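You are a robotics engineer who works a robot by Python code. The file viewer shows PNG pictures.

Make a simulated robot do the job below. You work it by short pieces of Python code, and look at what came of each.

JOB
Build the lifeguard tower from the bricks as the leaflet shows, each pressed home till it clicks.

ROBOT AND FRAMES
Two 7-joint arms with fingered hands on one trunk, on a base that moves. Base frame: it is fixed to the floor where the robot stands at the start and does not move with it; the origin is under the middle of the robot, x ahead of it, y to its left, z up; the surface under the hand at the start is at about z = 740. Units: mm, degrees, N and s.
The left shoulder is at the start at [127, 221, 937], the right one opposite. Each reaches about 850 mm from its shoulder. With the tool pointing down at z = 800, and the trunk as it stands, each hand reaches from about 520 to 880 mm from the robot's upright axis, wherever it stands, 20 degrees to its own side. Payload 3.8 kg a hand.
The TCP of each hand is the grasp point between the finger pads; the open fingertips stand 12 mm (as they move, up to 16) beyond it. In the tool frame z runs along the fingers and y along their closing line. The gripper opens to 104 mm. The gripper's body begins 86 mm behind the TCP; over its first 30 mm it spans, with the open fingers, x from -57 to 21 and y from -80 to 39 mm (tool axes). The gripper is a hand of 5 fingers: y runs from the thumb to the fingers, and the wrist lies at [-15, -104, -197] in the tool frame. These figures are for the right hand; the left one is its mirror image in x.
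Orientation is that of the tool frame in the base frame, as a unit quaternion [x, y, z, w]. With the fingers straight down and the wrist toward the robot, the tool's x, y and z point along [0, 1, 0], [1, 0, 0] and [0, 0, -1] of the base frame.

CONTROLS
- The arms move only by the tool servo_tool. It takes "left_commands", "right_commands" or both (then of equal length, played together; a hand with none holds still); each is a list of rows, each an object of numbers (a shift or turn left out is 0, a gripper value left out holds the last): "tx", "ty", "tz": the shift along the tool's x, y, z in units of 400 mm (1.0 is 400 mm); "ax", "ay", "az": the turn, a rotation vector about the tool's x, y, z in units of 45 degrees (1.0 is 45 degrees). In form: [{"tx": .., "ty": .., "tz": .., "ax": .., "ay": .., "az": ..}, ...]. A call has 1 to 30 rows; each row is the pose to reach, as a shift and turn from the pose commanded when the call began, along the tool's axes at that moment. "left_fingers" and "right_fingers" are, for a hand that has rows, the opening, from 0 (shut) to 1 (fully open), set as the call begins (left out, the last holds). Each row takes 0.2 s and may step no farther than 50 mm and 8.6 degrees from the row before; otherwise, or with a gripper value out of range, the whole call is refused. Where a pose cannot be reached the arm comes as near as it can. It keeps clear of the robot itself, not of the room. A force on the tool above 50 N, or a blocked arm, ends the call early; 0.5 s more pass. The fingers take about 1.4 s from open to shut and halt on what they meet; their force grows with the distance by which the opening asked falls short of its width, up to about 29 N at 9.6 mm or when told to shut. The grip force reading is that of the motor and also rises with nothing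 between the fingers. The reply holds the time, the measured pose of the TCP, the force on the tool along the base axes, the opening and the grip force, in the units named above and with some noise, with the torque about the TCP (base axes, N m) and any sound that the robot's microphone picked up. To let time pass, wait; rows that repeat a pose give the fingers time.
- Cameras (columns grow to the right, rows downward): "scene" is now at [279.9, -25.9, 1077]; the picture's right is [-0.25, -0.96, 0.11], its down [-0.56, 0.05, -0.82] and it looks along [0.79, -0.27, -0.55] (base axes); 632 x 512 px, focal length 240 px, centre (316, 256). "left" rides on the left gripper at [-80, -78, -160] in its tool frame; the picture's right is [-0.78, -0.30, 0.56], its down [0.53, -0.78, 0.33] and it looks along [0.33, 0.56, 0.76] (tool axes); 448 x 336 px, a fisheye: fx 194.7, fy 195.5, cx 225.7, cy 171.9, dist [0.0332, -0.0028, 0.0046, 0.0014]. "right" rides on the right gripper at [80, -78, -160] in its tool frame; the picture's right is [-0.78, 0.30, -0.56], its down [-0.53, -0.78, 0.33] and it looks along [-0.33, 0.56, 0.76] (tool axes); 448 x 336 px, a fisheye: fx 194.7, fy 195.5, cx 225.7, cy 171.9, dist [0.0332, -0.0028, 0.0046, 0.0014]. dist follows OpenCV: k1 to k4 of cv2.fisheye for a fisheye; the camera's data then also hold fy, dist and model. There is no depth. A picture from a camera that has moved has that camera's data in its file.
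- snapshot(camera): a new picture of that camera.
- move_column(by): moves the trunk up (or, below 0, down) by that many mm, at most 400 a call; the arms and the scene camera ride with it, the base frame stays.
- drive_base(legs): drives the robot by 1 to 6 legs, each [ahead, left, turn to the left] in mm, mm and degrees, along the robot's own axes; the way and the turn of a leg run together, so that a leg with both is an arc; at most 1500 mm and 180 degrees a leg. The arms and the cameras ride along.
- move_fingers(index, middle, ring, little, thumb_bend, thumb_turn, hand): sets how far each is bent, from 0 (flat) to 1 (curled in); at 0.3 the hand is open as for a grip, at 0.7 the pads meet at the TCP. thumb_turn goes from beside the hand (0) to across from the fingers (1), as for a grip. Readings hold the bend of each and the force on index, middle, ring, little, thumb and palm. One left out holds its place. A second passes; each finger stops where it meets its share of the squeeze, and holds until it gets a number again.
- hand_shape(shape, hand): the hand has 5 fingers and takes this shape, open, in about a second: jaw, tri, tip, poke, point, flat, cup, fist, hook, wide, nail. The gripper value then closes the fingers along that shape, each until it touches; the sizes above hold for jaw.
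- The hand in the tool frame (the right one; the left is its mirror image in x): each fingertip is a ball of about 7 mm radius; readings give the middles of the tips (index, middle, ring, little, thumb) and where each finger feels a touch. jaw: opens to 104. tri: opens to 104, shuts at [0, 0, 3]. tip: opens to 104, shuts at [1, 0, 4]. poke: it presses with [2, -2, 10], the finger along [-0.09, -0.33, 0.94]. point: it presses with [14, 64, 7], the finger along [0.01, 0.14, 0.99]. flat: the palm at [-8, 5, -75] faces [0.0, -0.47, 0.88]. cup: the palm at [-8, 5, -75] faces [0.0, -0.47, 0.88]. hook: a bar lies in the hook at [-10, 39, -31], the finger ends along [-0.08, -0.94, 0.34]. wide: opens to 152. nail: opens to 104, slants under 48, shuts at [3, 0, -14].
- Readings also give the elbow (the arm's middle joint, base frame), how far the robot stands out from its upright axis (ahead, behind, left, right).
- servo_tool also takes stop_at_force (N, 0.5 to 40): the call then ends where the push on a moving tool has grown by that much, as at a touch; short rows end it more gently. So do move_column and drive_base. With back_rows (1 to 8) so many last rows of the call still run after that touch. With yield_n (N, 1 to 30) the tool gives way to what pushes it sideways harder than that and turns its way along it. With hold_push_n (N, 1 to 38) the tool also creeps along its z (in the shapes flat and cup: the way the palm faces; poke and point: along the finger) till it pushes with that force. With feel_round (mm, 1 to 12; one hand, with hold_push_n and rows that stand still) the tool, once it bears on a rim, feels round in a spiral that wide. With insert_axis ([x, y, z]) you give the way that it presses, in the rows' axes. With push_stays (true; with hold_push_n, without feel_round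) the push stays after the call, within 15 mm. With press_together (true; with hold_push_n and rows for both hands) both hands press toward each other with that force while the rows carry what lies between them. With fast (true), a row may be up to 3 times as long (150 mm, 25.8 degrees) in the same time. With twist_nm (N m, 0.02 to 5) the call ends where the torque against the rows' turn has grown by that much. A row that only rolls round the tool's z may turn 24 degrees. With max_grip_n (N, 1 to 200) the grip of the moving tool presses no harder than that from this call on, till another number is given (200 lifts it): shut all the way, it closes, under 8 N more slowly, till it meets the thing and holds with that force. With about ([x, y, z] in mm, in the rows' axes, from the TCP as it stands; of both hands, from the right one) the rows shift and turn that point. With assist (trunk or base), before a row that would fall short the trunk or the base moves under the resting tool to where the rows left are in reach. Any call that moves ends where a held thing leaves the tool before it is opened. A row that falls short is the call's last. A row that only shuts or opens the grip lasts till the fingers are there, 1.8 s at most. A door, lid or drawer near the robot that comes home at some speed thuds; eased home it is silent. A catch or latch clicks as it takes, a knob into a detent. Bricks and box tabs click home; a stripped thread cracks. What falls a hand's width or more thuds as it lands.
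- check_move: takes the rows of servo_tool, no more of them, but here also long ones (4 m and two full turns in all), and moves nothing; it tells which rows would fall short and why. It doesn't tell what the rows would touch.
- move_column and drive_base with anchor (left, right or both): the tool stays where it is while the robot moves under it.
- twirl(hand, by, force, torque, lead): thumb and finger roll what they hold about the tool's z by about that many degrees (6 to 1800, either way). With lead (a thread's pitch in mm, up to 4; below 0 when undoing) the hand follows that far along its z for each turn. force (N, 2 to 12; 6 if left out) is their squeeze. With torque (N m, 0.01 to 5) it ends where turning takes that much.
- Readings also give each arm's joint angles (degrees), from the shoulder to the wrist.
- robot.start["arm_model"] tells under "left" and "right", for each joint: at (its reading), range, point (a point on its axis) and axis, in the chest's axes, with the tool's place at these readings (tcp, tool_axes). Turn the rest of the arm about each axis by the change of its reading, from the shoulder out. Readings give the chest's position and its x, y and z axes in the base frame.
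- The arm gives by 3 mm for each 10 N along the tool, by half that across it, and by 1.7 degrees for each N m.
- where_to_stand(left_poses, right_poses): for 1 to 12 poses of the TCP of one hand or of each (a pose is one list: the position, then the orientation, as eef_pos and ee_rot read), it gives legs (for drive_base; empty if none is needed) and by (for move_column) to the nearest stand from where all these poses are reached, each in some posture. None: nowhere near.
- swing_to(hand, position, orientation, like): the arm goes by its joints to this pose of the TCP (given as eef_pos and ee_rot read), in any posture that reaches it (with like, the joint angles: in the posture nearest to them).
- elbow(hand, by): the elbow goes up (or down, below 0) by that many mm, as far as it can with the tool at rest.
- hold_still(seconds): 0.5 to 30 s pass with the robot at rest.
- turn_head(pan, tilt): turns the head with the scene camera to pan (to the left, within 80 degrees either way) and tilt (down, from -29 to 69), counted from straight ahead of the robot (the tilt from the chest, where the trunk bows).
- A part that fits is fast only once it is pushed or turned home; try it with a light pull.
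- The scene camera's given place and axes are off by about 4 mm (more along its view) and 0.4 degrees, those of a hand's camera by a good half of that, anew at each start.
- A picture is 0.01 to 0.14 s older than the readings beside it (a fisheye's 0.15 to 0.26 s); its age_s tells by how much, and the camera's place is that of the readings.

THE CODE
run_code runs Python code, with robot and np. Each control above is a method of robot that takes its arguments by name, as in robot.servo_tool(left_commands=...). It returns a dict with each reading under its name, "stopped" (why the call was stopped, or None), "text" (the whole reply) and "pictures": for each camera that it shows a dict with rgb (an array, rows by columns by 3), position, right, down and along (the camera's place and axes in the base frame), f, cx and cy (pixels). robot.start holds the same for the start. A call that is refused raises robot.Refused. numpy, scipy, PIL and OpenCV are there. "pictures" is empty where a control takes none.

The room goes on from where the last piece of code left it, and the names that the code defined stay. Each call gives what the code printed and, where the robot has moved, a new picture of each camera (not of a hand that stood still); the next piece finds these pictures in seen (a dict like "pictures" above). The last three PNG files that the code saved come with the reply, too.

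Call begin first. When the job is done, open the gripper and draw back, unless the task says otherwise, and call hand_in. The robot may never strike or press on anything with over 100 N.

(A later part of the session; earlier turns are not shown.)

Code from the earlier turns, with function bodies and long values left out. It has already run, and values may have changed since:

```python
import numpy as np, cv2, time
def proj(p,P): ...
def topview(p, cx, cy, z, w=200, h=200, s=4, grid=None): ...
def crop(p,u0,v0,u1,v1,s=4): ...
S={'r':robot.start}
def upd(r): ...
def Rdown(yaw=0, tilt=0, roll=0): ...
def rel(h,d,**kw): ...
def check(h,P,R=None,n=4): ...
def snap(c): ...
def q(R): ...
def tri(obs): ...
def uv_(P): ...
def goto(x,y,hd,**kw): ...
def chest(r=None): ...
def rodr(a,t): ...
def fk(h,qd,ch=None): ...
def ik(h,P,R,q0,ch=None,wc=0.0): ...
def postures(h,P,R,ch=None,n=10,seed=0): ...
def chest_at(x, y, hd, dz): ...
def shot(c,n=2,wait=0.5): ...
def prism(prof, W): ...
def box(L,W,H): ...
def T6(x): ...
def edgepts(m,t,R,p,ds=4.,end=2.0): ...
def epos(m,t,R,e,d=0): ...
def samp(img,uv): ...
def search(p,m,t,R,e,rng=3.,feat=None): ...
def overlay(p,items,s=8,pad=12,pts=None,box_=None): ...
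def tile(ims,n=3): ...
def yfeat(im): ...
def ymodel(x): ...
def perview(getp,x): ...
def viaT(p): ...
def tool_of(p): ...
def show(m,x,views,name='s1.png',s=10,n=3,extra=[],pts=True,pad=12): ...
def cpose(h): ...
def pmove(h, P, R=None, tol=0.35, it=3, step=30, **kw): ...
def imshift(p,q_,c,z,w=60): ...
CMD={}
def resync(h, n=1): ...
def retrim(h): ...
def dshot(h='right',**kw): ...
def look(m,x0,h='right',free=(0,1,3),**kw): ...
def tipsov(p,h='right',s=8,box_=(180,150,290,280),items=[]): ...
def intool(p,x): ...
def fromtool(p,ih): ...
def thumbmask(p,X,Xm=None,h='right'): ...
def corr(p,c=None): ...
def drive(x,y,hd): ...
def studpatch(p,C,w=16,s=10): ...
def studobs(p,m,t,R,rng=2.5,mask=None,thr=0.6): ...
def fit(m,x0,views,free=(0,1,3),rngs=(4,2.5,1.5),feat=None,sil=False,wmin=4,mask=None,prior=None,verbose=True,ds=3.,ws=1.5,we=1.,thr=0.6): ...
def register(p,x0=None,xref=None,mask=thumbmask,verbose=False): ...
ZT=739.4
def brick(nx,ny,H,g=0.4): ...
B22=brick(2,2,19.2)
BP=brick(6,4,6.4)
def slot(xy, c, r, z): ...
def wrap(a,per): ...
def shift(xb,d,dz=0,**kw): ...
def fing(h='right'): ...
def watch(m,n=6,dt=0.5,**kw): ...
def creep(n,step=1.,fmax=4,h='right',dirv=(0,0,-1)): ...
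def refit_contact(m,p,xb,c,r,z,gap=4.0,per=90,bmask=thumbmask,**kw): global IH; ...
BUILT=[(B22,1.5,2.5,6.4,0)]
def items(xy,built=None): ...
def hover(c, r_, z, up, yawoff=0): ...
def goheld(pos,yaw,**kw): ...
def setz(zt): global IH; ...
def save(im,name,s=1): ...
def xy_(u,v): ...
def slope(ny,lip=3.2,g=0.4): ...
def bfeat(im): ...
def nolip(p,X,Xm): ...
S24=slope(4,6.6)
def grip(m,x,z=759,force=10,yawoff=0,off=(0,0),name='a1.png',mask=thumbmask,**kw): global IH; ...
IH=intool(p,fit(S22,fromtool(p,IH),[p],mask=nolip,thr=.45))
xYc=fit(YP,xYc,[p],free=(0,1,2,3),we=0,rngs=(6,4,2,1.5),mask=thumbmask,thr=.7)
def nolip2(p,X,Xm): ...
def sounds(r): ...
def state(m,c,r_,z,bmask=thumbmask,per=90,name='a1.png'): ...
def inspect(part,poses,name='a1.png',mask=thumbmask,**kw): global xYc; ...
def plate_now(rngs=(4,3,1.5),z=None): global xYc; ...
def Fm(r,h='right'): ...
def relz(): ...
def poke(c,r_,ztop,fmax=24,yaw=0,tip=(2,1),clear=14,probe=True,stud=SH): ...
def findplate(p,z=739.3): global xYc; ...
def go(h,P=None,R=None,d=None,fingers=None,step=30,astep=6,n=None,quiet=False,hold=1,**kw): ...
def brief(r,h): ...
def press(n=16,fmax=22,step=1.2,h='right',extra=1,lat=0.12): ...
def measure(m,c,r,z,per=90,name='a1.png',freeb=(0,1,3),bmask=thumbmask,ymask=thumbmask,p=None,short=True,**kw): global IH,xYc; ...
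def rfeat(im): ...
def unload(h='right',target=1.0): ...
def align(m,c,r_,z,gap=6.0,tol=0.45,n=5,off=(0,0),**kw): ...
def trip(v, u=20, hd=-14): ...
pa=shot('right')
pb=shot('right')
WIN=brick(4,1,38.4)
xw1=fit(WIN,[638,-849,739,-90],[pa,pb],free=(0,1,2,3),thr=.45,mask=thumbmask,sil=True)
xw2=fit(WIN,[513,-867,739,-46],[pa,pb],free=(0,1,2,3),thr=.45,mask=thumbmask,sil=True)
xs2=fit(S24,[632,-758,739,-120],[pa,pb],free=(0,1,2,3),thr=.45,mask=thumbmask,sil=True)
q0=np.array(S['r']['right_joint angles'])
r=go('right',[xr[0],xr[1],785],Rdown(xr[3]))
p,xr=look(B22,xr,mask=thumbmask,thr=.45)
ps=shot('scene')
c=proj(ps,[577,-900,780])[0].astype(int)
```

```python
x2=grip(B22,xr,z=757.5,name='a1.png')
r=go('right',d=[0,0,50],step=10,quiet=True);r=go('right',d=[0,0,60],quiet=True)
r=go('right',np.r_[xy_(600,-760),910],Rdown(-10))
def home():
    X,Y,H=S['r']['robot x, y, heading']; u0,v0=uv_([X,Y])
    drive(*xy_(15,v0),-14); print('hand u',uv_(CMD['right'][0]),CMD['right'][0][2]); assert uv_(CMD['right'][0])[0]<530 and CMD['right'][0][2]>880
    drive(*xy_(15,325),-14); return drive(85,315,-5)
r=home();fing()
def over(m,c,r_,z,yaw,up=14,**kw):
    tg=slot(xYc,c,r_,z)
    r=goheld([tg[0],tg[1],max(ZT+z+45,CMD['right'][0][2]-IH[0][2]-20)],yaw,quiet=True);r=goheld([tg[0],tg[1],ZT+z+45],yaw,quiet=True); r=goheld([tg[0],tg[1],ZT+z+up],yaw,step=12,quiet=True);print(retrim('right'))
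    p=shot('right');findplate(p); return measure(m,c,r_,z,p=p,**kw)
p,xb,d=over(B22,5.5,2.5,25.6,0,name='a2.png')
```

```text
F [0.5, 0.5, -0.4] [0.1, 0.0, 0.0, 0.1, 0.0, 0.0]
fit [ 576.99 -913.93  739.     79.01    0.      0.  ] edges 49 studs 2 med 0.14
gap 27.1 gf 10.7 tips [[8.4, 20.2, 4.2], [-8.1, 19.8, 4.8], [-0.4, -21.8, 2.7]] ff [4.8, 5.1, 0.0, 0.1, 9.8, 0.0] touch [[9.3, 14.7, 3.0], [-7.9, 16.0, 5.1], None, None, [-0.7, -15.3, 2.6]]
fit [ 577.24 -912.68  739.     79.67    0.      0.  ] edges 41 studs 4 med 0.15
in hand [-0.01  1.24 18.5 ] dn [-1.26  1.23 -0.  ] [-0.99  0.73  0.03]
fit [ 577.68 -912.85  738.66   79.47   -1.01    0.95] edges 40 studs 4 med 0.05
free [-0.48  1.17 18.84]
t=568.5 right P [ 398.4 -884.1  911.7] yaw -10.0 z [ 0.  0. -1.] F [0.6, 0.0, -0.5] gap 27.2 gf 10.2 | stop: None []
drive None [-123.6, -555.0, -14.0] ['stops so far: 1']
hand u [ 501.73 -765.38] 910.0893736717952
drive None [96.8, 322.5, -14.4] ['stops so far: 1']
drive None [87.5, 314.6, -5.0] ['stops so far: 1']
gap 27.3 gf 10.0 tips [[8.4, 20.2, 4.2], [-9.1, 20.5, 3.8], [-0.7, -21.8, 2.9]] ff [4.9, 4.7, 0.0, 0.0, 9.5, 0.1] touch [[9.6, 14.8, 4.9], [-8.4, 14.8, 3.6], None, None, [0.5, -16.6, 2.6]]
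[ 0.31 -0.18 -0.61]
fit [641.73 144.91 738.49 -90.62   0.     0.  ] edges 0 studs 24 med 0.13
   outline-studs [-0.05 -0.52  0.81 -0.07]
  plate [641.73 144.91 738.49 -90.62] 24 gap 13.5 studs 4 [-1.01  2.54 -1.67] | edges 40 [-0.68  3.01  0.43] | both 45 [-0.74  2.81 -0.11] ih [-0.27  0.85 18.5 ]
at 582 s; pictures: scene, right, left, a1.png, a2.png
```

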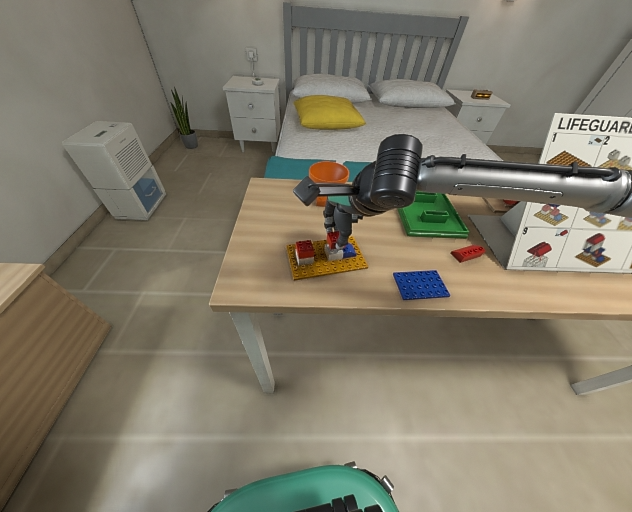

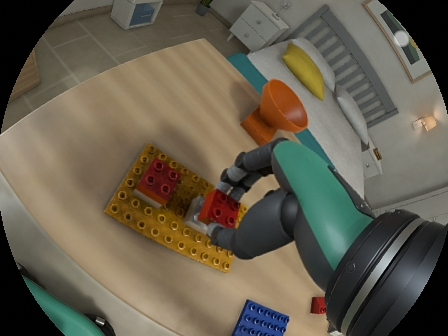

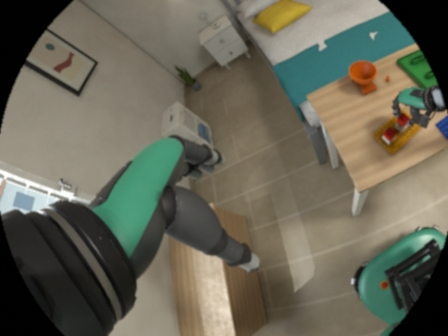

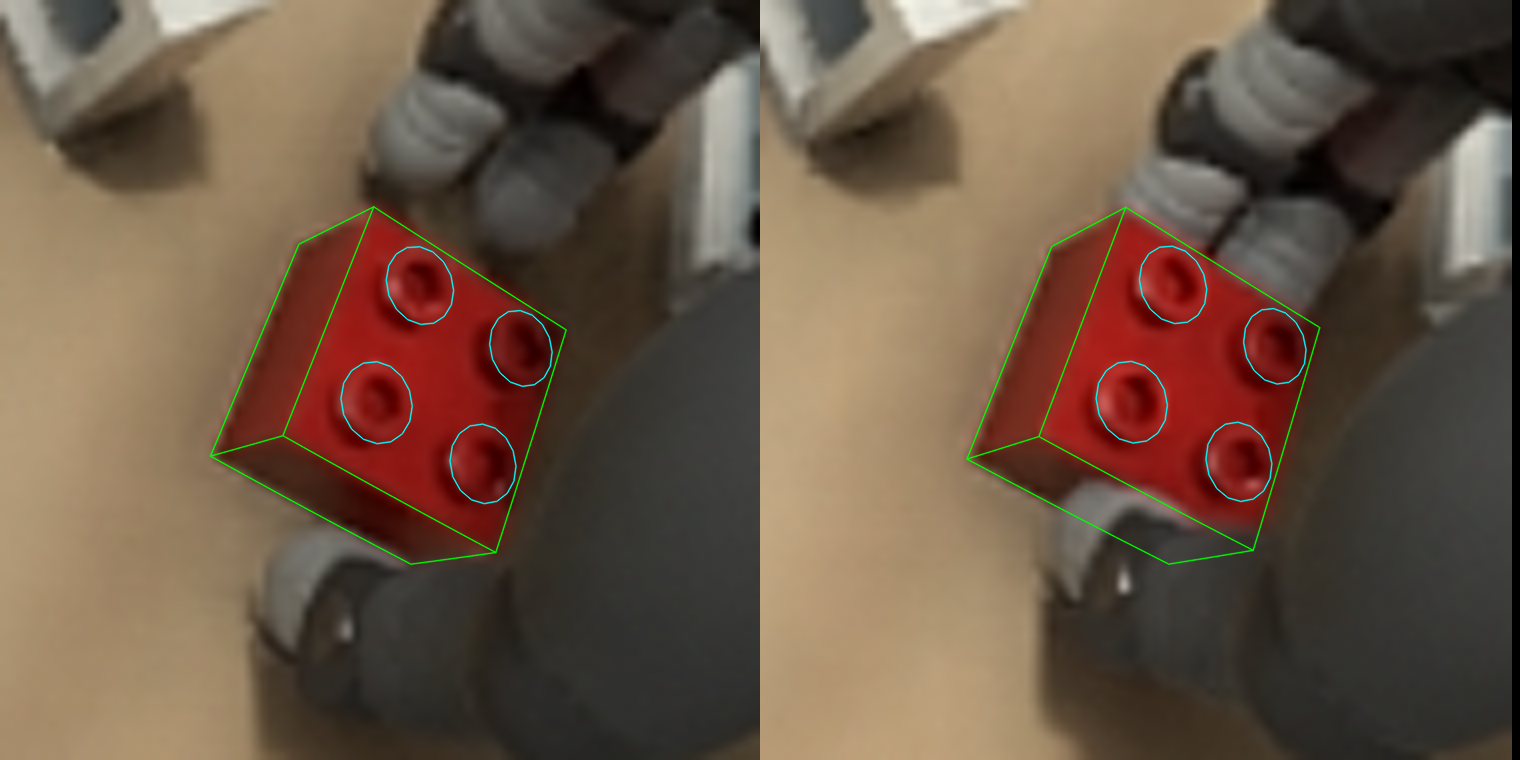

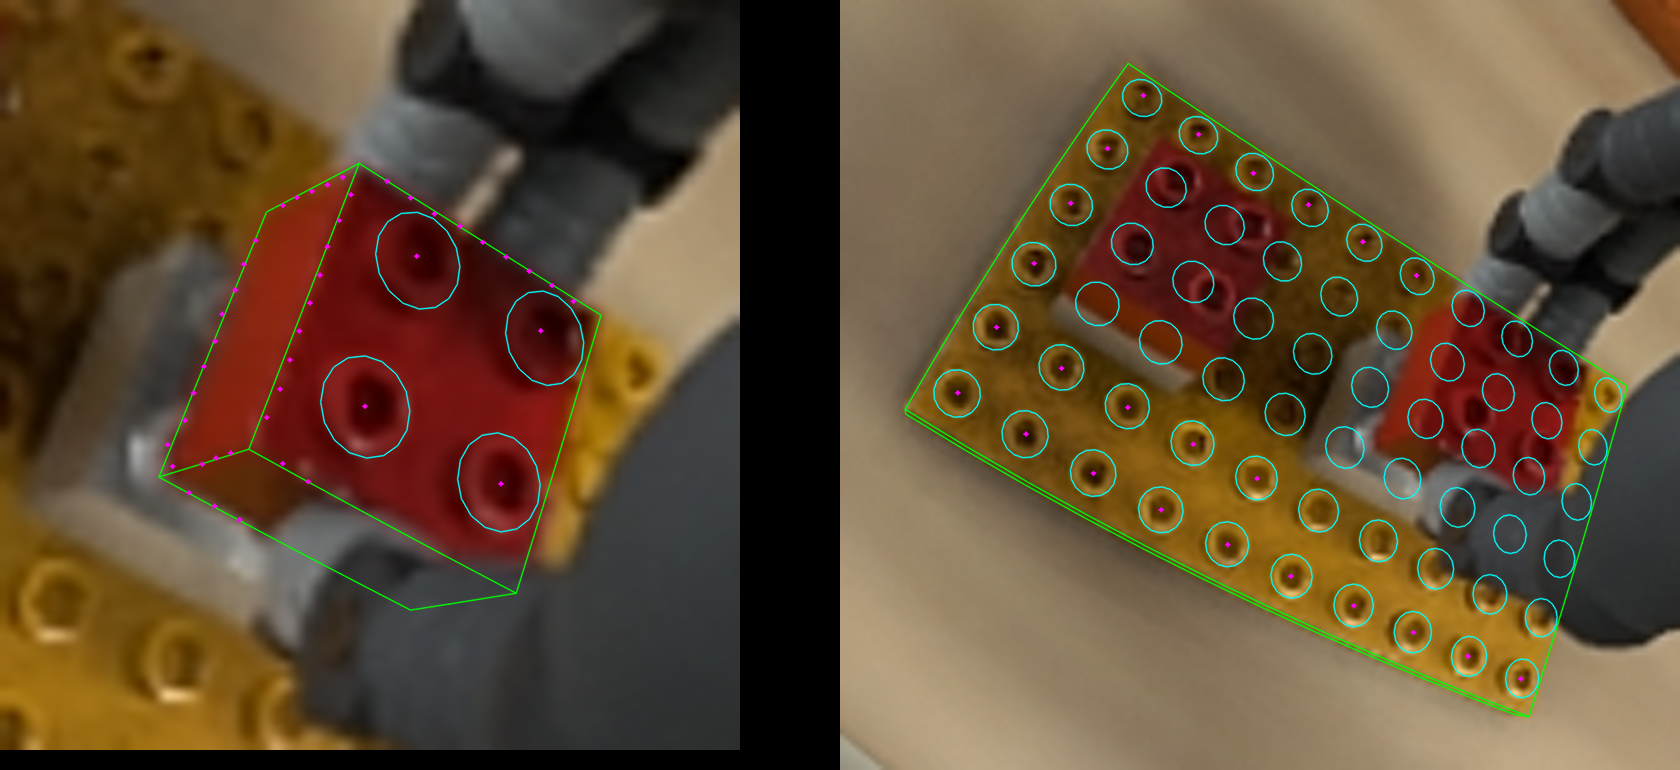

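```python
def touchcal(m,c,r_,z,gap=4.0,**kw):
    p,xb,d=measure(m,c,r_,z,**kw)
    go('right',d=[0,0,d[2]+7],step=4,quiet=True)
    r=creep(10,step=0.8,fmax=1.5)
    p,xb,d=measure(m,c,r_,z,**kw); k={a:b for a,b in kw.items() if a in('per','bmask')}
    xb,d=refit_contact(m,p,xb,c,r_,z,gap=gap,**k)
    go('right',d=[0,0,4],quiet=True)
touchcal(B22,5.5,2.5,25.6)
p,xb,d=align(B22,5.5,2.5,25.6)
r=creep(10,fmax=4.5)
p,xb,d=measure(B22,5.5,2.5,25.6)
```

```text
plate [641.75 144.91 738.35 -90.64] 24 gap 13.6 studs 4 [-0.95  2.53 -1.5 ] | edges 40 [-0.68  2.96  0.34] | both 44 [-0.73  2.78 -0.19] ih [-0.25  0.85 18.5 ]
  z 789.5 meas 788.8 F [-0.29  0.23 -0.31] M [-0.02, 0.0, 0.0] gap 27.2 []
  z 788.7 meas 788.3 F [-0.33  0.21 -0.37] M [-0.08, 0.02, -0.02] gap 27.2 []
  z 787.9 meas 789.1 F [ 0.34  0.45 -0.4 ] M [-0.02, -0.02, 0.01] gap 27.2 []
  z 787.1 meas 787.2 F [ 0.45  0.08 -0.11] M [-0.01, -0.03, 0.02] gap 27.2 []
  z 786.3 meas 787.3 F [-0.06  0.47 -0.23] M [0.01, 0.02, 0.01] gap 27.2 []
  z 785.5 meas 786.1 F [0.29 0.46 0.51] M [-0.04, 0.0, 0.05] gap 27.2 []
  z 784.7 meas 785.8 F [-0.08  0.19  2.72] M [0.01, 0.02, 0.01] gap 27.2 []
  plate [642.54 144.71 738.85 -90.7 ] 24 gap 2.5 studs 4 [ 0.76  1.87 -0.7 ] | edges 39 [ 0.33  2.46 -0.36] | both 42 [ 0.53  2.17 -0.41] ih [-0.87  0.02 18.5 ]
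   studs target-held [ 1.42  1.1  -4.   -0.73] [ 0.18 -0.89 17.04]
   edges target-held [ 1.11  1.88 -4.   -0.19] [-0.59 -0.57 17.04]
   both target-held [ 1.14  1.66 -4.   -0.2 ] [-0.37 -0.6  17.04]
  plate [642.58 143.42 740.91 -90.6 ] 24 gap 7.4 studs 3 [ 2.17  1.05 -1.74] | edges 40 [ 1.79  1.92 -0.26] | both 42 [ 2.    1.47 -1.31] ih [-0.27 -0.77 17.04]
  plate [641.88 144.6  739.54 -90.72] 23 gap 6.0 studs 3 [-0.15 -0.42  0.69] | edges 34 [-0.23  0.38  0.75] | both 39 [-0.18 -0.35  0.49] ih [ 0.27 -0.7  17.04]
  z 786.3 meas 787.5 F [-0.09 -0.55 -0.09] M [0.03, 0.03, -0.02] gap 27.0 []
  z 785.3 meas 785.9 F [-0.16 -0.08  0.02] M [0.0, -0.01, 0.0] gap 27.0 []
  z 784.3 meas 785.5 F [-0.16  0.01  0.37] M [0.01, -0.04, 0.0] gap 26.9 []
  z 783.3 meas 785.5 F [0.52 0.07 1.4 ] M [0.0, 0.0, 0.01] gap 26.9 []
  z 782.3 meas 785.1 F [-0.58  0.16  2.54] M [0.02, 0.0, 0.03] gap 27.0 []
  z 781.3 meas 784.3 F [-0.55  0.    3.91] M [0.01, 0.01, 0.02] gap 27.6 []
  z 780.3 meas 783.9 F [-1.13 -1.39  5.84] M [0.0, 0.04, 0.02] gap 27.9 []
  plate [643.01 144.9  739.49 -90.79] 23 gap 2.2 studs 3 [-0.34 -0.04 -0.44] | edges 40 [-0.43  0.62 -1.07] | both 43 [-0.35  0.08 -0.45] ih [-0.29 -0.66 17.04]
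at 597 s; pictures: scene, right, a1.png
```

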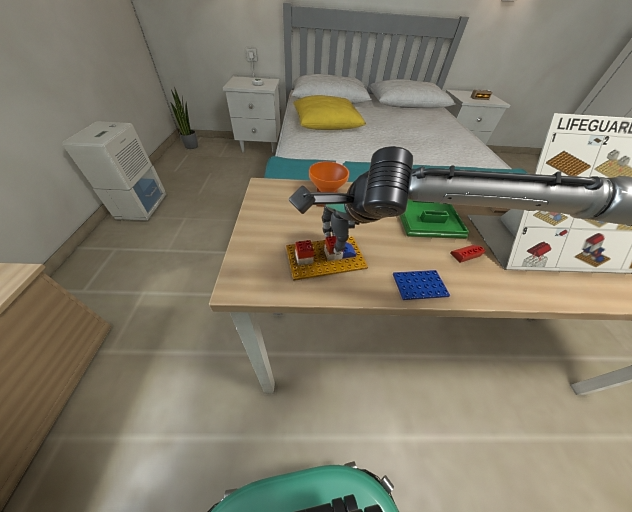

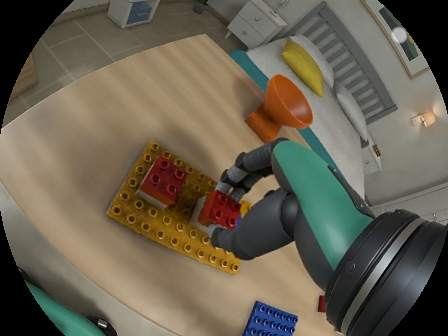

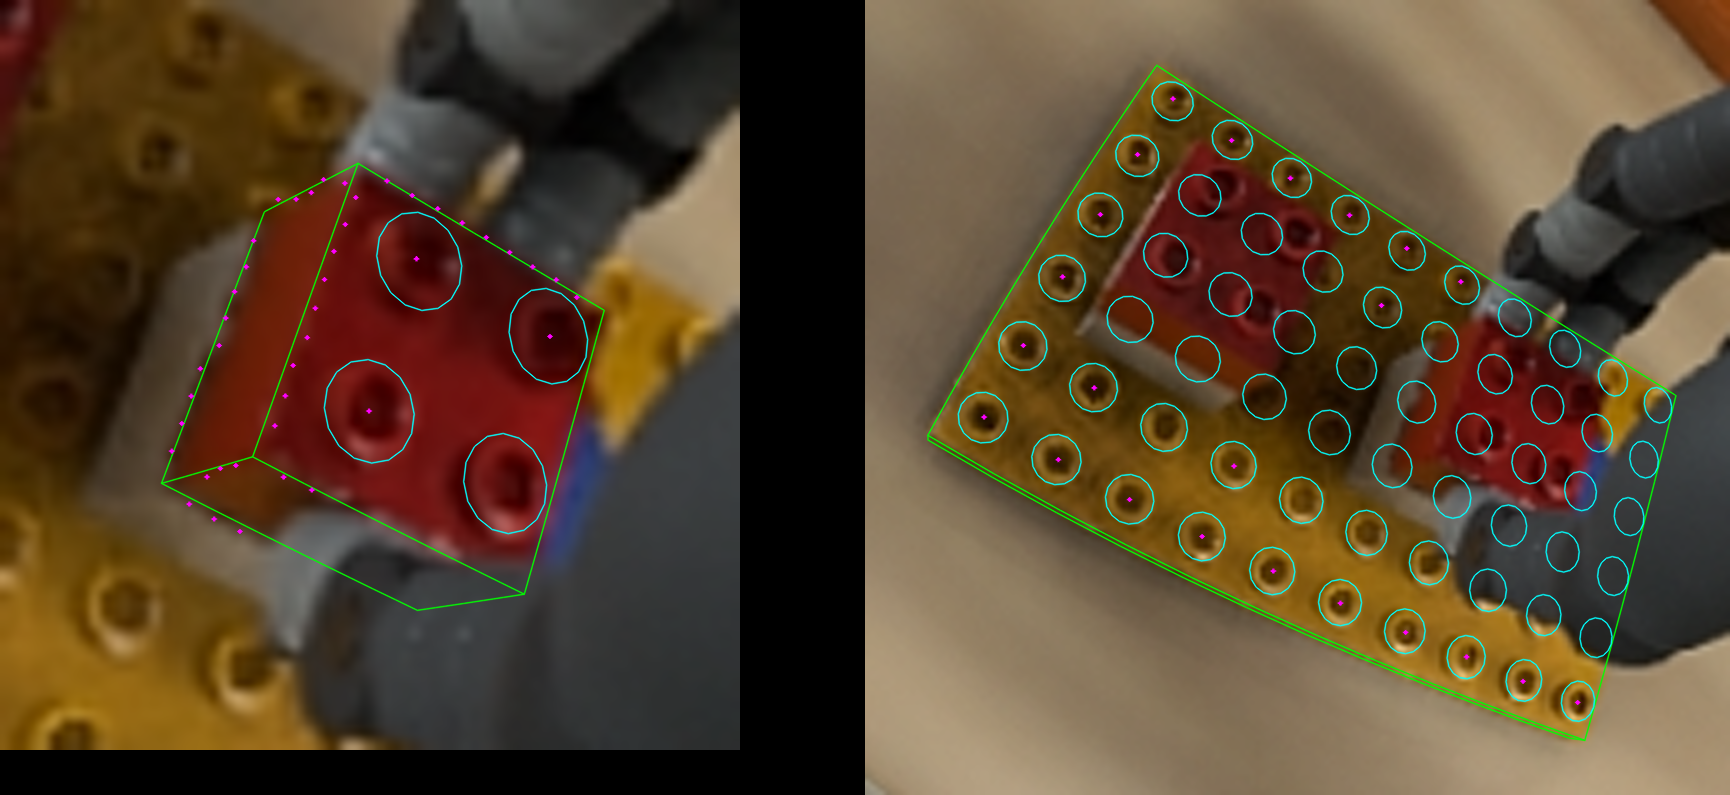

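```python
r=go('right',fingers=0.0,max_grip_n=18,hold=2,quiet=True)
k=press(n=16,fmax=20,extra=3)
p,xb,d=measure(B22,5.5,2.5,25.6,name='a2.png')
if k:
    unload(); go('right',fingers=0.5,hold=2,quiet=True); go('right',d=[0,0,45],step=12,quiet=True);resync('right')
    BUILT.append((B22,5.5,2.5,25.6,0))
    vs=inspect(BUILT[-1],[([700,50,840],Rdown(0)),([590,60,840],Rdown(0)),([720,180,840],Rdown(40))])
```

```text
z 779.1 meas 782.8 F [ 0.29 -1.15  5.96] M [-0.01, 0.03, 0.01] gap 26.6 []
  z 777.9 meas 782.5 F [-1.44 -1.02  7.74] M [-0.01, 0.03, 0.0] gap 26.4 []
  z 776.7 meas 781.6 F [-1.07 -0.59  7.52] M [-0.02, 0.06, 0.01] gap 26.6 []
  z 775.5 meas 781.3 F [-1.21 -1.12  8.66] M [0.0, 0.09, 0.0] gap 26.6 []
  z 774.3 meas 781.1 F [-0.1  -1.53  9.47] M [0.0, 0.03, 0.05] gap 26.6 []
  z 773.1 meas 780.8 F [ 0.17 -1.21 10.79] M [0.06, 0.07, 0.04] gap 26.6 ['heard: click']
  z 771.9 meas 779.9 F [-1.55 -0.77 12.34] M [-0.01, 0.16, 0.06] gap 26.5 []
  z 770.7 meas 779.8 F [-2.29 -0.41 14.8 ] M [0.02, 0.09, 0.08] gap 26.5 []
  z 769.5 meas 779.6 F [-2.94 -1.81 16.25] M [0.0, 0.12, 0.01] gap 26.6 []
  plate [643.1  145.25 739.57 -90.72] 23 gap -1.8 studs 3 [-0.91  0.67 -0.42] | edges 39 [-1.08  1.51 -0.29] | both 43 [-1.09  1.18 -0.59] ih [-0.6  -0.13 17.04]
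unloaded [-0.31 -0.61  0.99] []
fit [640.46 147.66 739.84 -91.83   0.     0.  ] edges 0 studs 46 med 0.08
   studs off [ 0.17 -0.06 -0.04 -0.04] [0. 0.] 12
   edges off [ 0.03 -0.24  0.54  0.09] [0. 0.] 124
   all off [-0.14 -0.44  0.12 -0.16] [-0.56 -0.86] 188
at 617 s; pictures: scene, right, a2.png, a1.png
```

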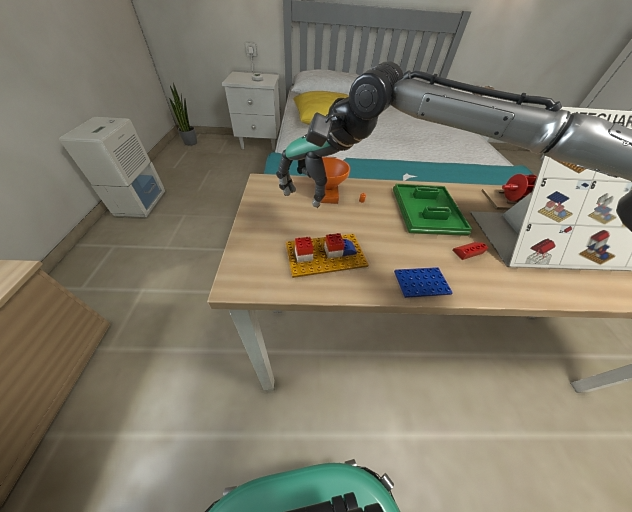

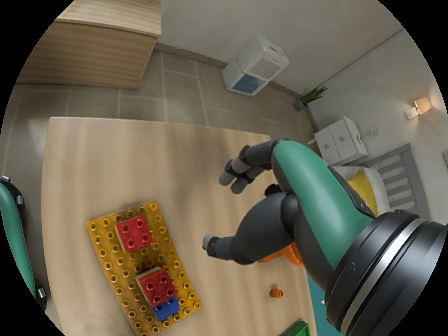

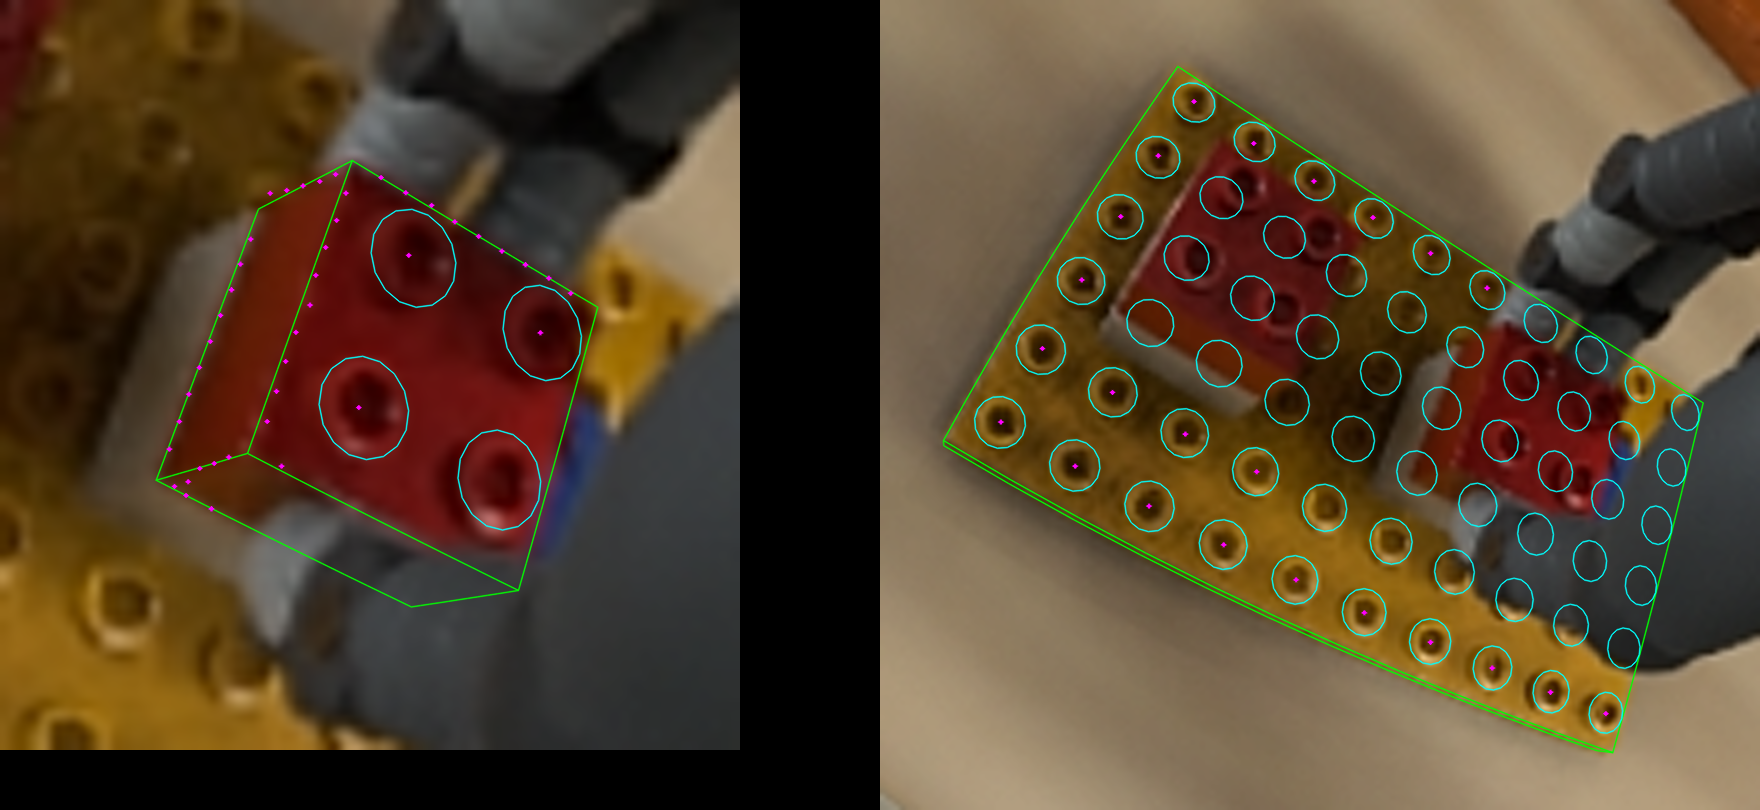

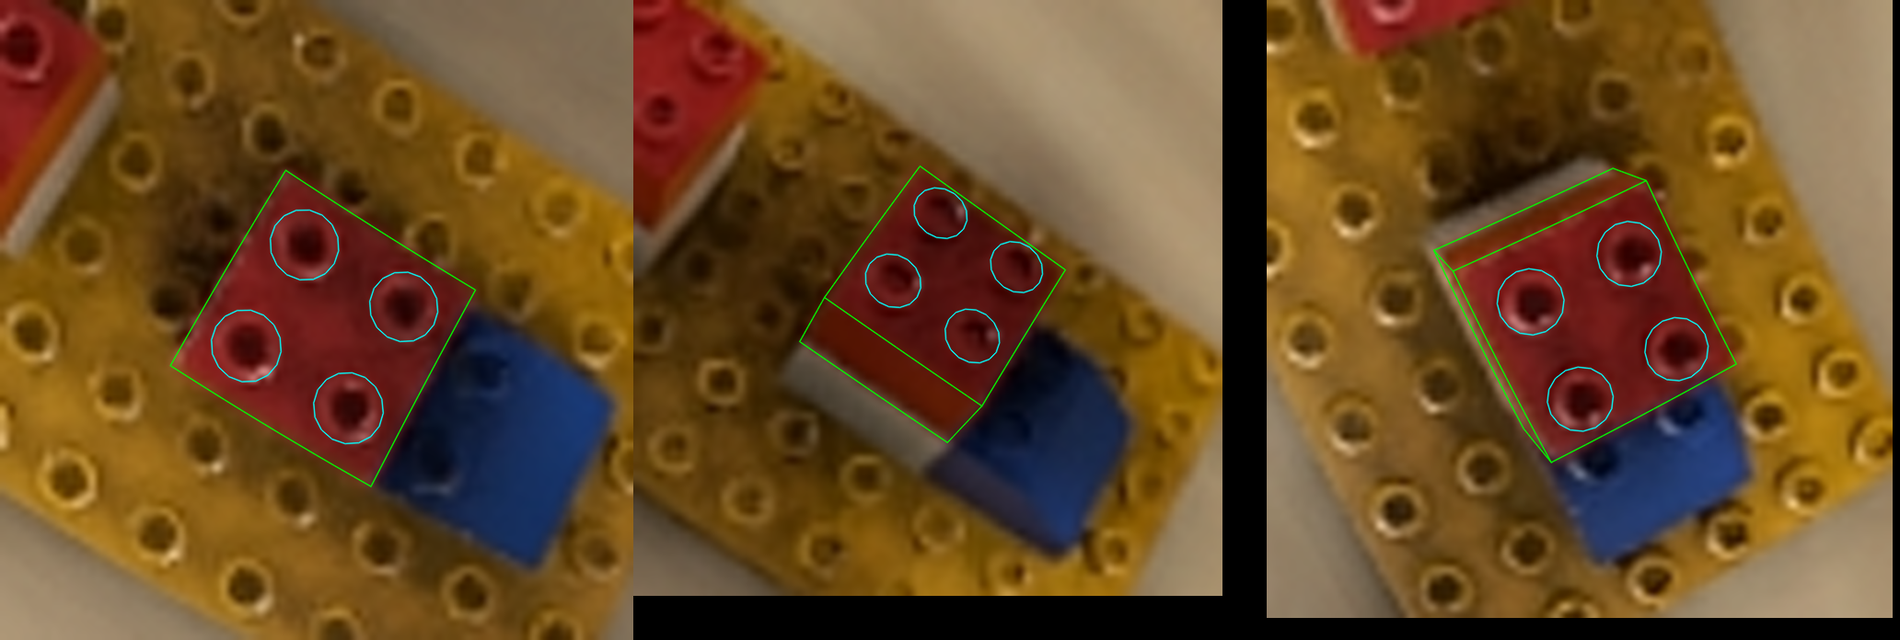

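```python
r=go('right',[600,40,860],Rdown(0),fingers=0.8)
r=go('right',[560,-80,820],Rdown(-8.2))
pa,xB=look(BP,[530.5,-24,739.3,-98.2],mask=thumbmask,thr=.55,free=(0,1,2,3))
r=go('right',[xB[0],xB[1],790],Rdown(xB[3]+90));print(retrim('right'))
pb,xB=look(BP,[xB[0],xB[1],739.3,xB[3]],mask=thumbmask,thr=.55,free=(0,1,2,3))
r=go('right',[xB[0],xB[1],xB[2]+20],Rdown(xB[3]+90),step=8)
for i in range(12):
    r=go('right',d=[0,0,-1],quiet=True,hold=2);print(CMD['right'][0][2].round(1),Fm(r),r['right_finger forces'],r.get('right_touch'))
    if Fm(r)[2]>4: break
pc,x2=look(BP,xB,mask=thumbmask,thr=.55,free=(0,1,2,3));print(intool(pc,x2)[0]);fing()
save(tipsov(pc,items=[(BP,*T6(x2))],box_=(140,130,310,300),s=7),'a1.png')
```

```text
t=618.5 right P [602.4  38.7 861.6] yaw -0.2 z [-0.  0. -1.] F [-0.4, -0.6, -0.4] gap 84.1 gf 0.1 | stop: None []
t=620.2 right P [560.2 -79.8 819. ] yaw -8.3 z [ 0.    0.01 -1.  ] F [0.2, -0.6, 0.1] gap 84.1 gf 0.0 | stop: None []
fit [529.87 -22.81 738.95 -98.25   0.     0.  ] edges 130 studs 22 med 0.11
t=621.8 right P [530.4 -27.1 788.3] yaw -8.3 z [ 0.  0. -1.] F [-0.2, -0.1, -0.3] gap 84.1 gf 0.0 | stop: None []
[ 0.28 -0.7   0.27]
fit [529.67 -20.44 740.37 -98.27   0.     0.  ] edges 115 studs 20 med 0.13
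t=623.6 right P [529.8 -20.7 760.2] yaw -8.3 z [ 0.  0. -1.] F [0.5, -0.9, 0.1] gap 84.1 gf 0.1 | stop: None []
759.4 [ 0.33  0.07 -0.23] [0.1, 0.1, 0.1, 0.0, 0.0, 0.0] None
758.4 [-0.03  0.36  0.19] [0.1, 0.0, 0.0, 0.1, 0.1, 0.0] None
757.4 [-0.25  0.17  0.42] [0.0, 0.0, 0.1, 0.0, 0.1, 0.0] None
756.4 [ 0.    0.32 -0.01] [0.0, 0.0, 0.0, 0.0, 0.0, 0.0] None
755.4 [ 0.07  0.29 -0.54] [0.0, 0.0, 0.1, 0.0, 0.0, 0.1] None
754.4 [-0.04  0.14  0.12] [0.1, 0.0, 0.0, 0.0, 0.1, 0.1] None
753.4 [0.48 0.18 0.52] [0.0, 0.0, 0.1, 0.1, 0.1, 0.0] None
752.4 [ 0.08  0.1  -0.18] [0.0, 0.1, 0.0, 0.0, 0.0, 0.0] None
751.4 [-0.14 -0.45  0.37] [0.0, 0.5, 0.0, 0.0, 0.0, 0.0] [None, [-13.3, 49.1, 11.7], None, None, None]
750.4 [ 0.05 -0.44  2.19] [0.0, 2.8, 0.0, 0.1, 0.0, 0.0] [None, [-11.5, 49.0, 12.5], None, None, None]
749.4 [-0.82  0.16  4.45] [0.1, 4.7, 0.0, 0.1, 0.2, 0.0] [None, [-11.4, 49.2, 12.5], None, None, None]
fit [529.62 -22.62 736.57 -98.19   0.     0.  ] edges 86 studs 16 med 0.16
[-2.21  0.15 12.8 ]
gap 83.7 gf 0.1 tips [[7.7, 48.1, 4.4], [-8.0, 47.9, 3.5], [0.1, -49.8, 3.4]] ff [0.1, 5.5, 0.0, 0.0, 0.1, 0.1] touch [None, [-11.2, 49.2, 12.3], None, None, None]
at 632 s; pictures: scene, right, a1.png
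```

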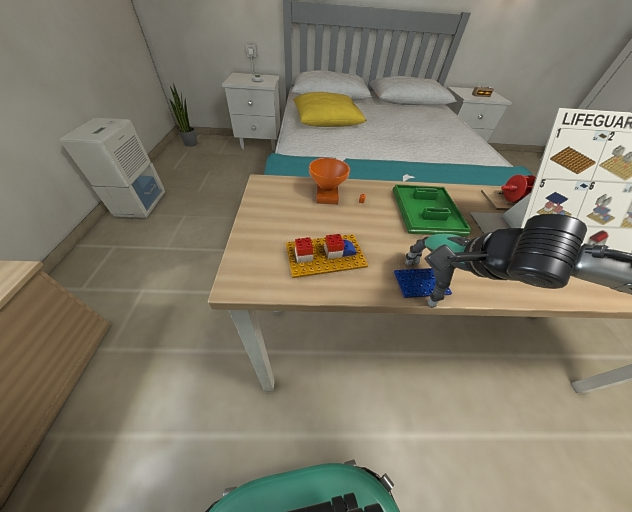

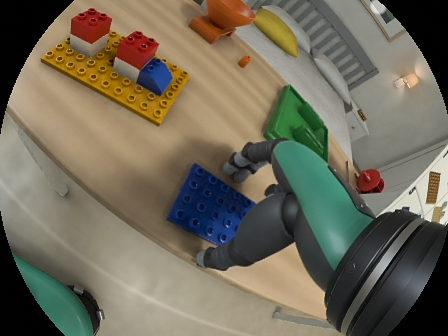

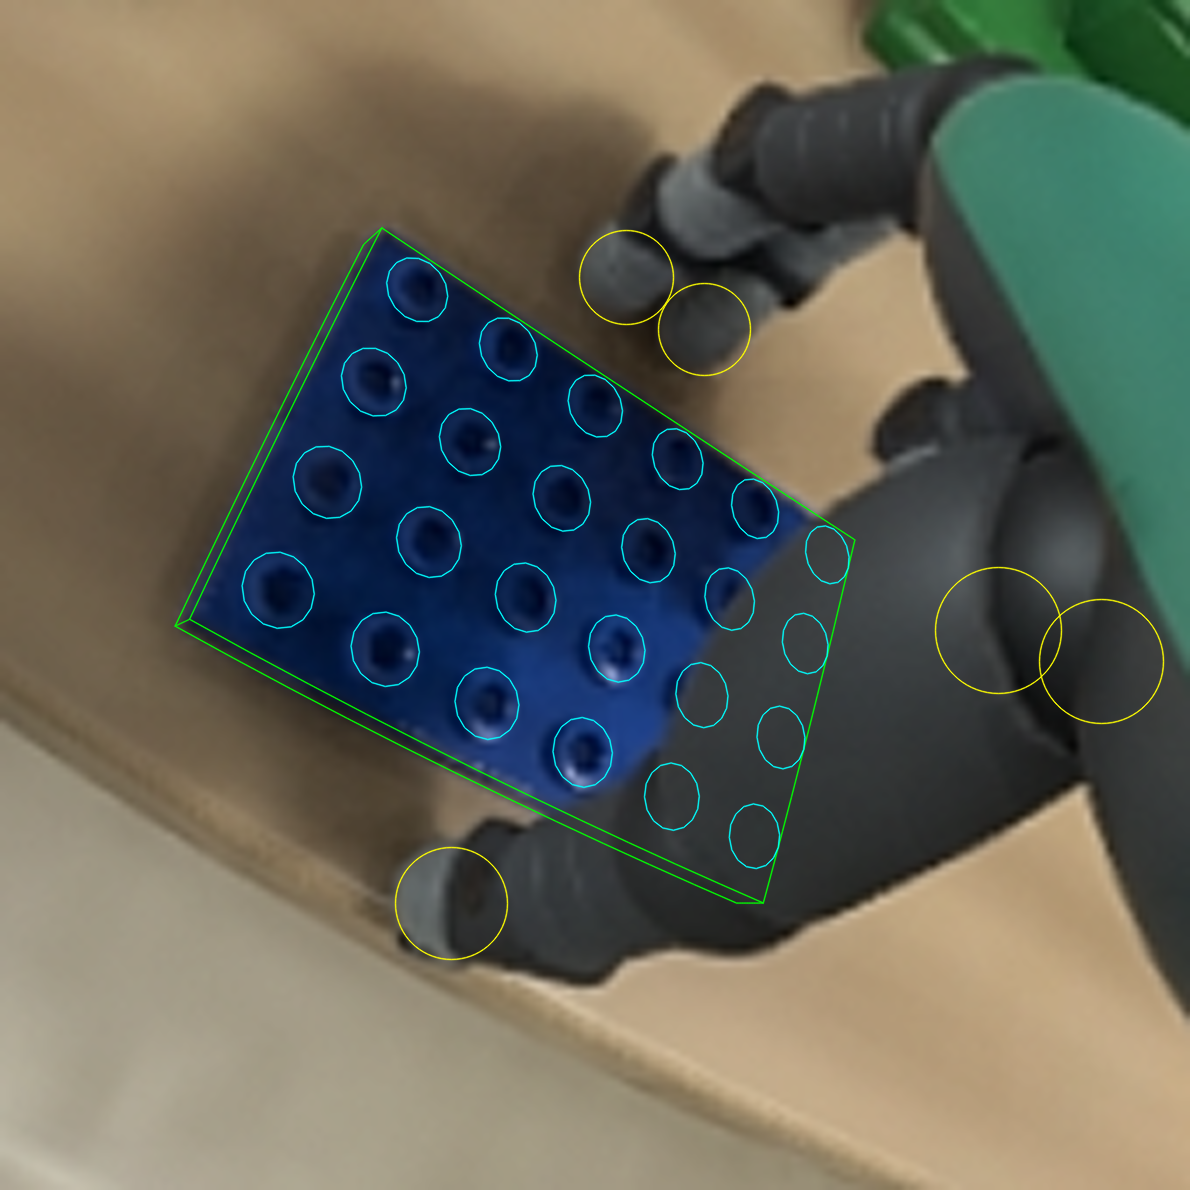

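```python
r=go('right',d=[0,0,1.2],quiet=True,hold=2);print(Fm(r))
r=go('right',fingers=0.0,max_grip_n=8,hold=4);fing();print(Fm(r))
pc,x2=look(BP,x2,mask=thumbmask,thr=.55,free=range(6));IH=intool(pc,x2);print(IH[0])
ims=[overlay(pc,[(BP,*T6(x2))],s=6)]
for dz in (3,3,6):
    r=go('right',d=[0,0,dz],step=3,quiet=True,hold=2);fing()
    pc=dshot();x2=fit(BP,fromtool(pc,IH),[pc],free=range(6),mask=thumbmask,thr=.55,rngs=(5,3,2,1.5));IH=intool(pc,x2);print(IH[0])
ims.append(overlay(pc,[(BP,*T6(x2))],s=6));save(tile(ims,2),'a1.png')
```

```text
[-0.83 -0.15  4.03]
t=634.7 right P [531.5 -20.7 752. ] yaw -8.1 z [ 0.  0. -1.] F [-0.1, 0.9, 3.4] gap 61.2 gf 7.9 | stop: None []
gap 61.2 gf 7.9 tips [[7.6, 33.5, 4.3], [-9.2, 33.6, 3.5], [-0.1, -43.5, 2.5]] ff [0.3, 3.1, 0.0, 0.1, 1.4, 0.0] touch [None, [-12.1, 31.4, 9.7], None, None, [0.3, -37.1, 5.5]]
[0.64 0.04 2.85]
fit [526.07 -21.95 737.83 -97.63  -0.18  -0.26] edges 83 studs 14 med 0.20
[-2.05 -3.38 12.72]
gap 54.3 gf 5.4 tips [[9.6, 30.6, 3.7], [-8.0, 30.8, 3.9], [-0.5, -40.7, 2.6]] ff [1.9, 1.8, 0.0, 0.0, 3.1, 0.1] touch [[8.7, 26.1, 8.0], [-9.1, 26.6, 7.8], None, None, [0.0, -35.4, 7.8]]
fit [525.18 -21.28 738.57 -97.73  -0.67   0.22] edges 80 studs 14 med 0.17
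[-1.56 -4.33 14.99]
gap 42.3 gf 5.1 tips [[9.3, 24.9, 4.0], [-7.9, 25.1, 3.8], [-0.8, -33.0, 2.7]] ff [1.5, 1.9, 0.0, 0.0, 4.0, 0.1] touch [[7.0, 21.6, 8.5], [-9.6, 21.1, 7.8], None, None, [-0.3, -31.1, 8.6]]
fit [ 524.29  -22.01  735.62 -100.14    0.27   -0.49] edges 87 studs 13 med 0.18
[-2.41 -5.17 20.92]
gap 35.6 gf 5.1 tips [[8.1, 21.3, 4.3], [-9.0, 22.6, 4.1], [1.2, -30.9, 3.0]] ff [1.1, 2.6, 0.0, 0.0, 5.9, 0.0] touch [[5.4, 22.5, 11.8], [-11.3, 21.8, 12.3], None, None, [0.0, -33.6, 10.8]]
fit [ 523.81  -22.61  739.97 -101.86   -0.94   -2.24] edges 91 studs 13 med 0.23
[-3.11 -5.53 22.58]
at 640 s; pictures: scene, right, a1.png
```

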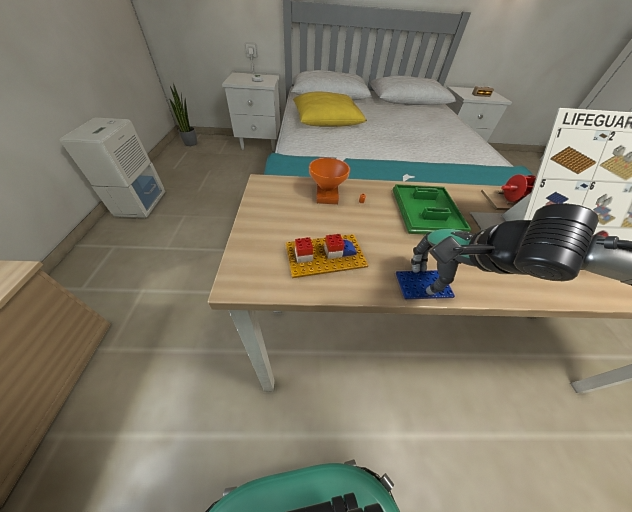

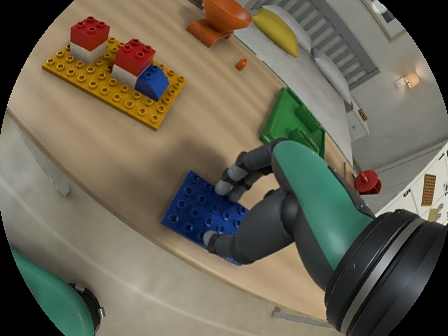

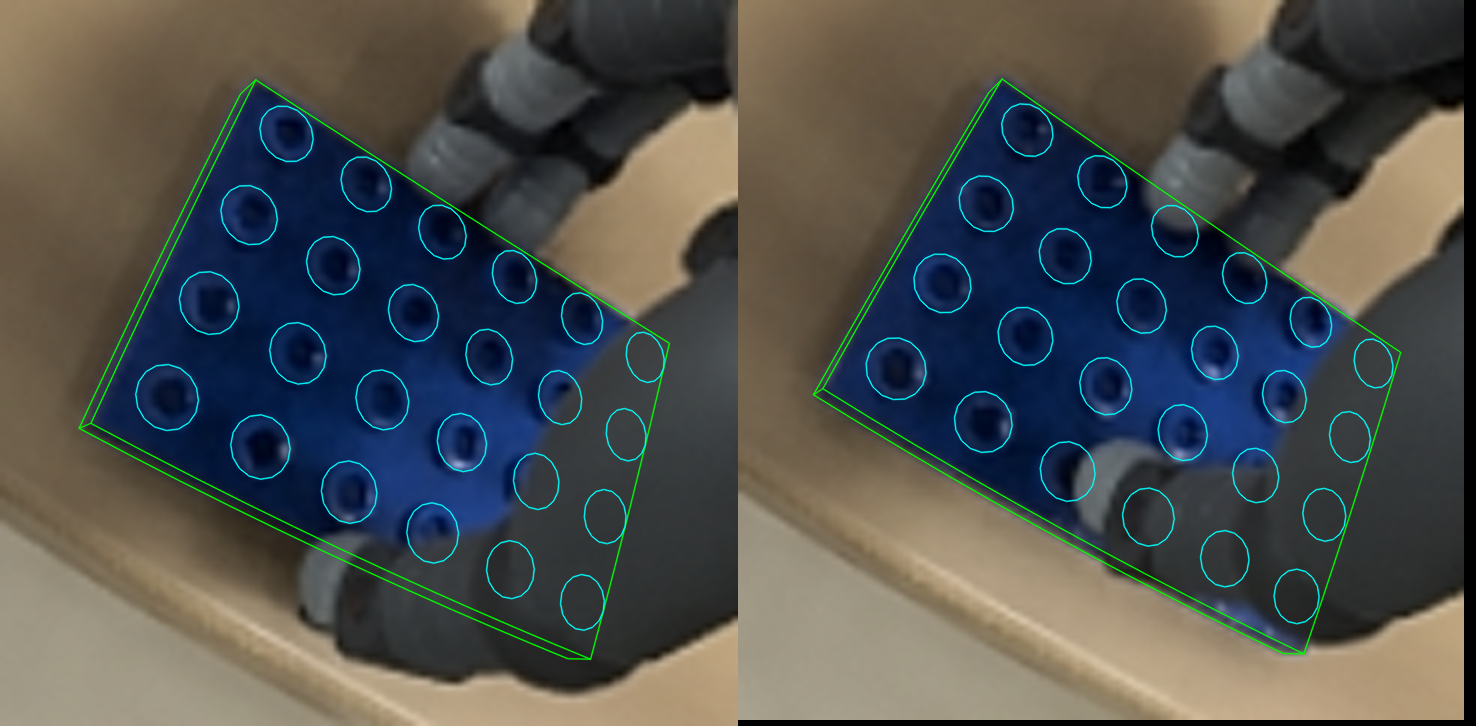

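```python
r=go('right',fingers=0.74,hold=3);r=go('right',d=[0,0,12],quiet=True)
pb,xB=look(BP,[x2[0],x2[1],739.3,x2[3]],mask=thumbmask,thr=.55,free=(0,1,2,3))
def down_to_table(fz=3,n=14):
    for i in range(n):
        r=go('right',d=[0,0,-0.8],quiet=True,hold=2)
        if Fm(r)[2]>fz: break
    print('z',CMD['right'][0][2].round(1),Fm(r));fing()
r=go('right',[xB[0],xB[1],xB[2]+25],Rdown(xB[3]+90),step=8,quiet=True);r=go('right',d=[0,0,-8],step=4,quiet=True)
down_to_table(2)
r=go('right',fingers=0.0,max_grip_n=12,hold=5);fing();print(Fm(r))
for i in range(3):
    r=upd(robot.hold_still(seconds=0.7));fing();print(Fm(r))
pc,x2=look(BP,xB,mask=thumbmask,thr=.55,free=range(6));IH=intool(pc,x2);print(IH[0])
save(tipsov(pc,items=[(BP,*T6(x2))],box_=(140,130,310,300),s=7),'a1.png')
```

```text
t=641.1 right P [530.6 -20.7 762.7] yaw -8.2 z [ 0.    0.01 -1.  ] F [-0.4, -0.4, 0.4] gap 78.1 gf 0.1 | stop: None []
fit [ 523.88  -23.18  739.8  -101.37    0.      0.  ] edges 93 studs 16 med 0.21
z 751.2 [-0.68 -0.12  2.2 ]
gap 78.0 gf 0.0 tips [[8.0, 44.3, 4.1], [-9.7, 44.8, 3.3], [0.7, -45.6, 3.4]] ff [0.0, 1.9, 0.0, 0.1, 0.0, 0.0] touch [None, [-12.7, 46.1, 11.5], None, None, None]
t=650.9 right P [524.6 -23.4 753.4] yaw -11.4 z [ 0.  0. -1.] F [1.1, -0.6, 6.2] gap 56.4 gf 4.7 | stop: None []
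gap 56.4 gf 4.7 tips [[8.9, 34.2, 3.8], [-9.4, 34.6, 3.6], [-0.1, -37.2, 2.5]] ff [2.4, 2.4, 0.0, 0.1, 5.9, 0.1] touch [[8.7, 30.1, 6.8], [-9.1, 29.5, 6.6], None, None, [-0.2, -33.8, 6.9]]
[ 0.23 -0.17  3.16]
gap 56.4 gf 4.5 tips [[8.9, 34.2, 3.8], [-9.4, 34.6, 3.6], [-0.1, -37.2, 2.5]] ff [2.4, 2.5, 0.0, 0.0, 5.9, 0.1] touch [[9.2, 28.7, 7.8], [-9.4, 30.2, 6.5], None, None, [0.9, -33.6, 7.0]]
[ 0.57 -0.3   5.65]
gap 56.4 gf 5.0 tips [[8.9, 34.2, 3.8], [-9.4, 34.6, 3.6], [-0.1, -37.2, 2.5]] ff [2.3, 2.5, 0.0, 0.0, 5.7, 0.0] touch [[9.1, 30.4, 6.8], [-8.4, 30.1, 7.5], None, None, [0.2, -33.7, 7.3]]
[ 0.47 -0.32  5.14]
gap 56.4 gf 5.1 tips [[8.9, 34.2, 3.8], [-9.4, 34.6, 3.6], [-0.1, -37.2, 2.5]] ff [2.3, 2.5, 0.1, 0.0, 5.7, 0.0] touch [[9.7, 29.8, 6.4], [-9.6, 30.3, 7.4], None, None, [-0.2, -33.3, 7.2]]
[ 0.92 -0.22  5.27]
fit [ 523.58  -22.66  736.74 -101.6    -0.05    0.19] edges 83 studs 15 med 0.16
[ 0.37 -0.37 14.46]
at 654 s; pictures: scene, right, a1.png
```

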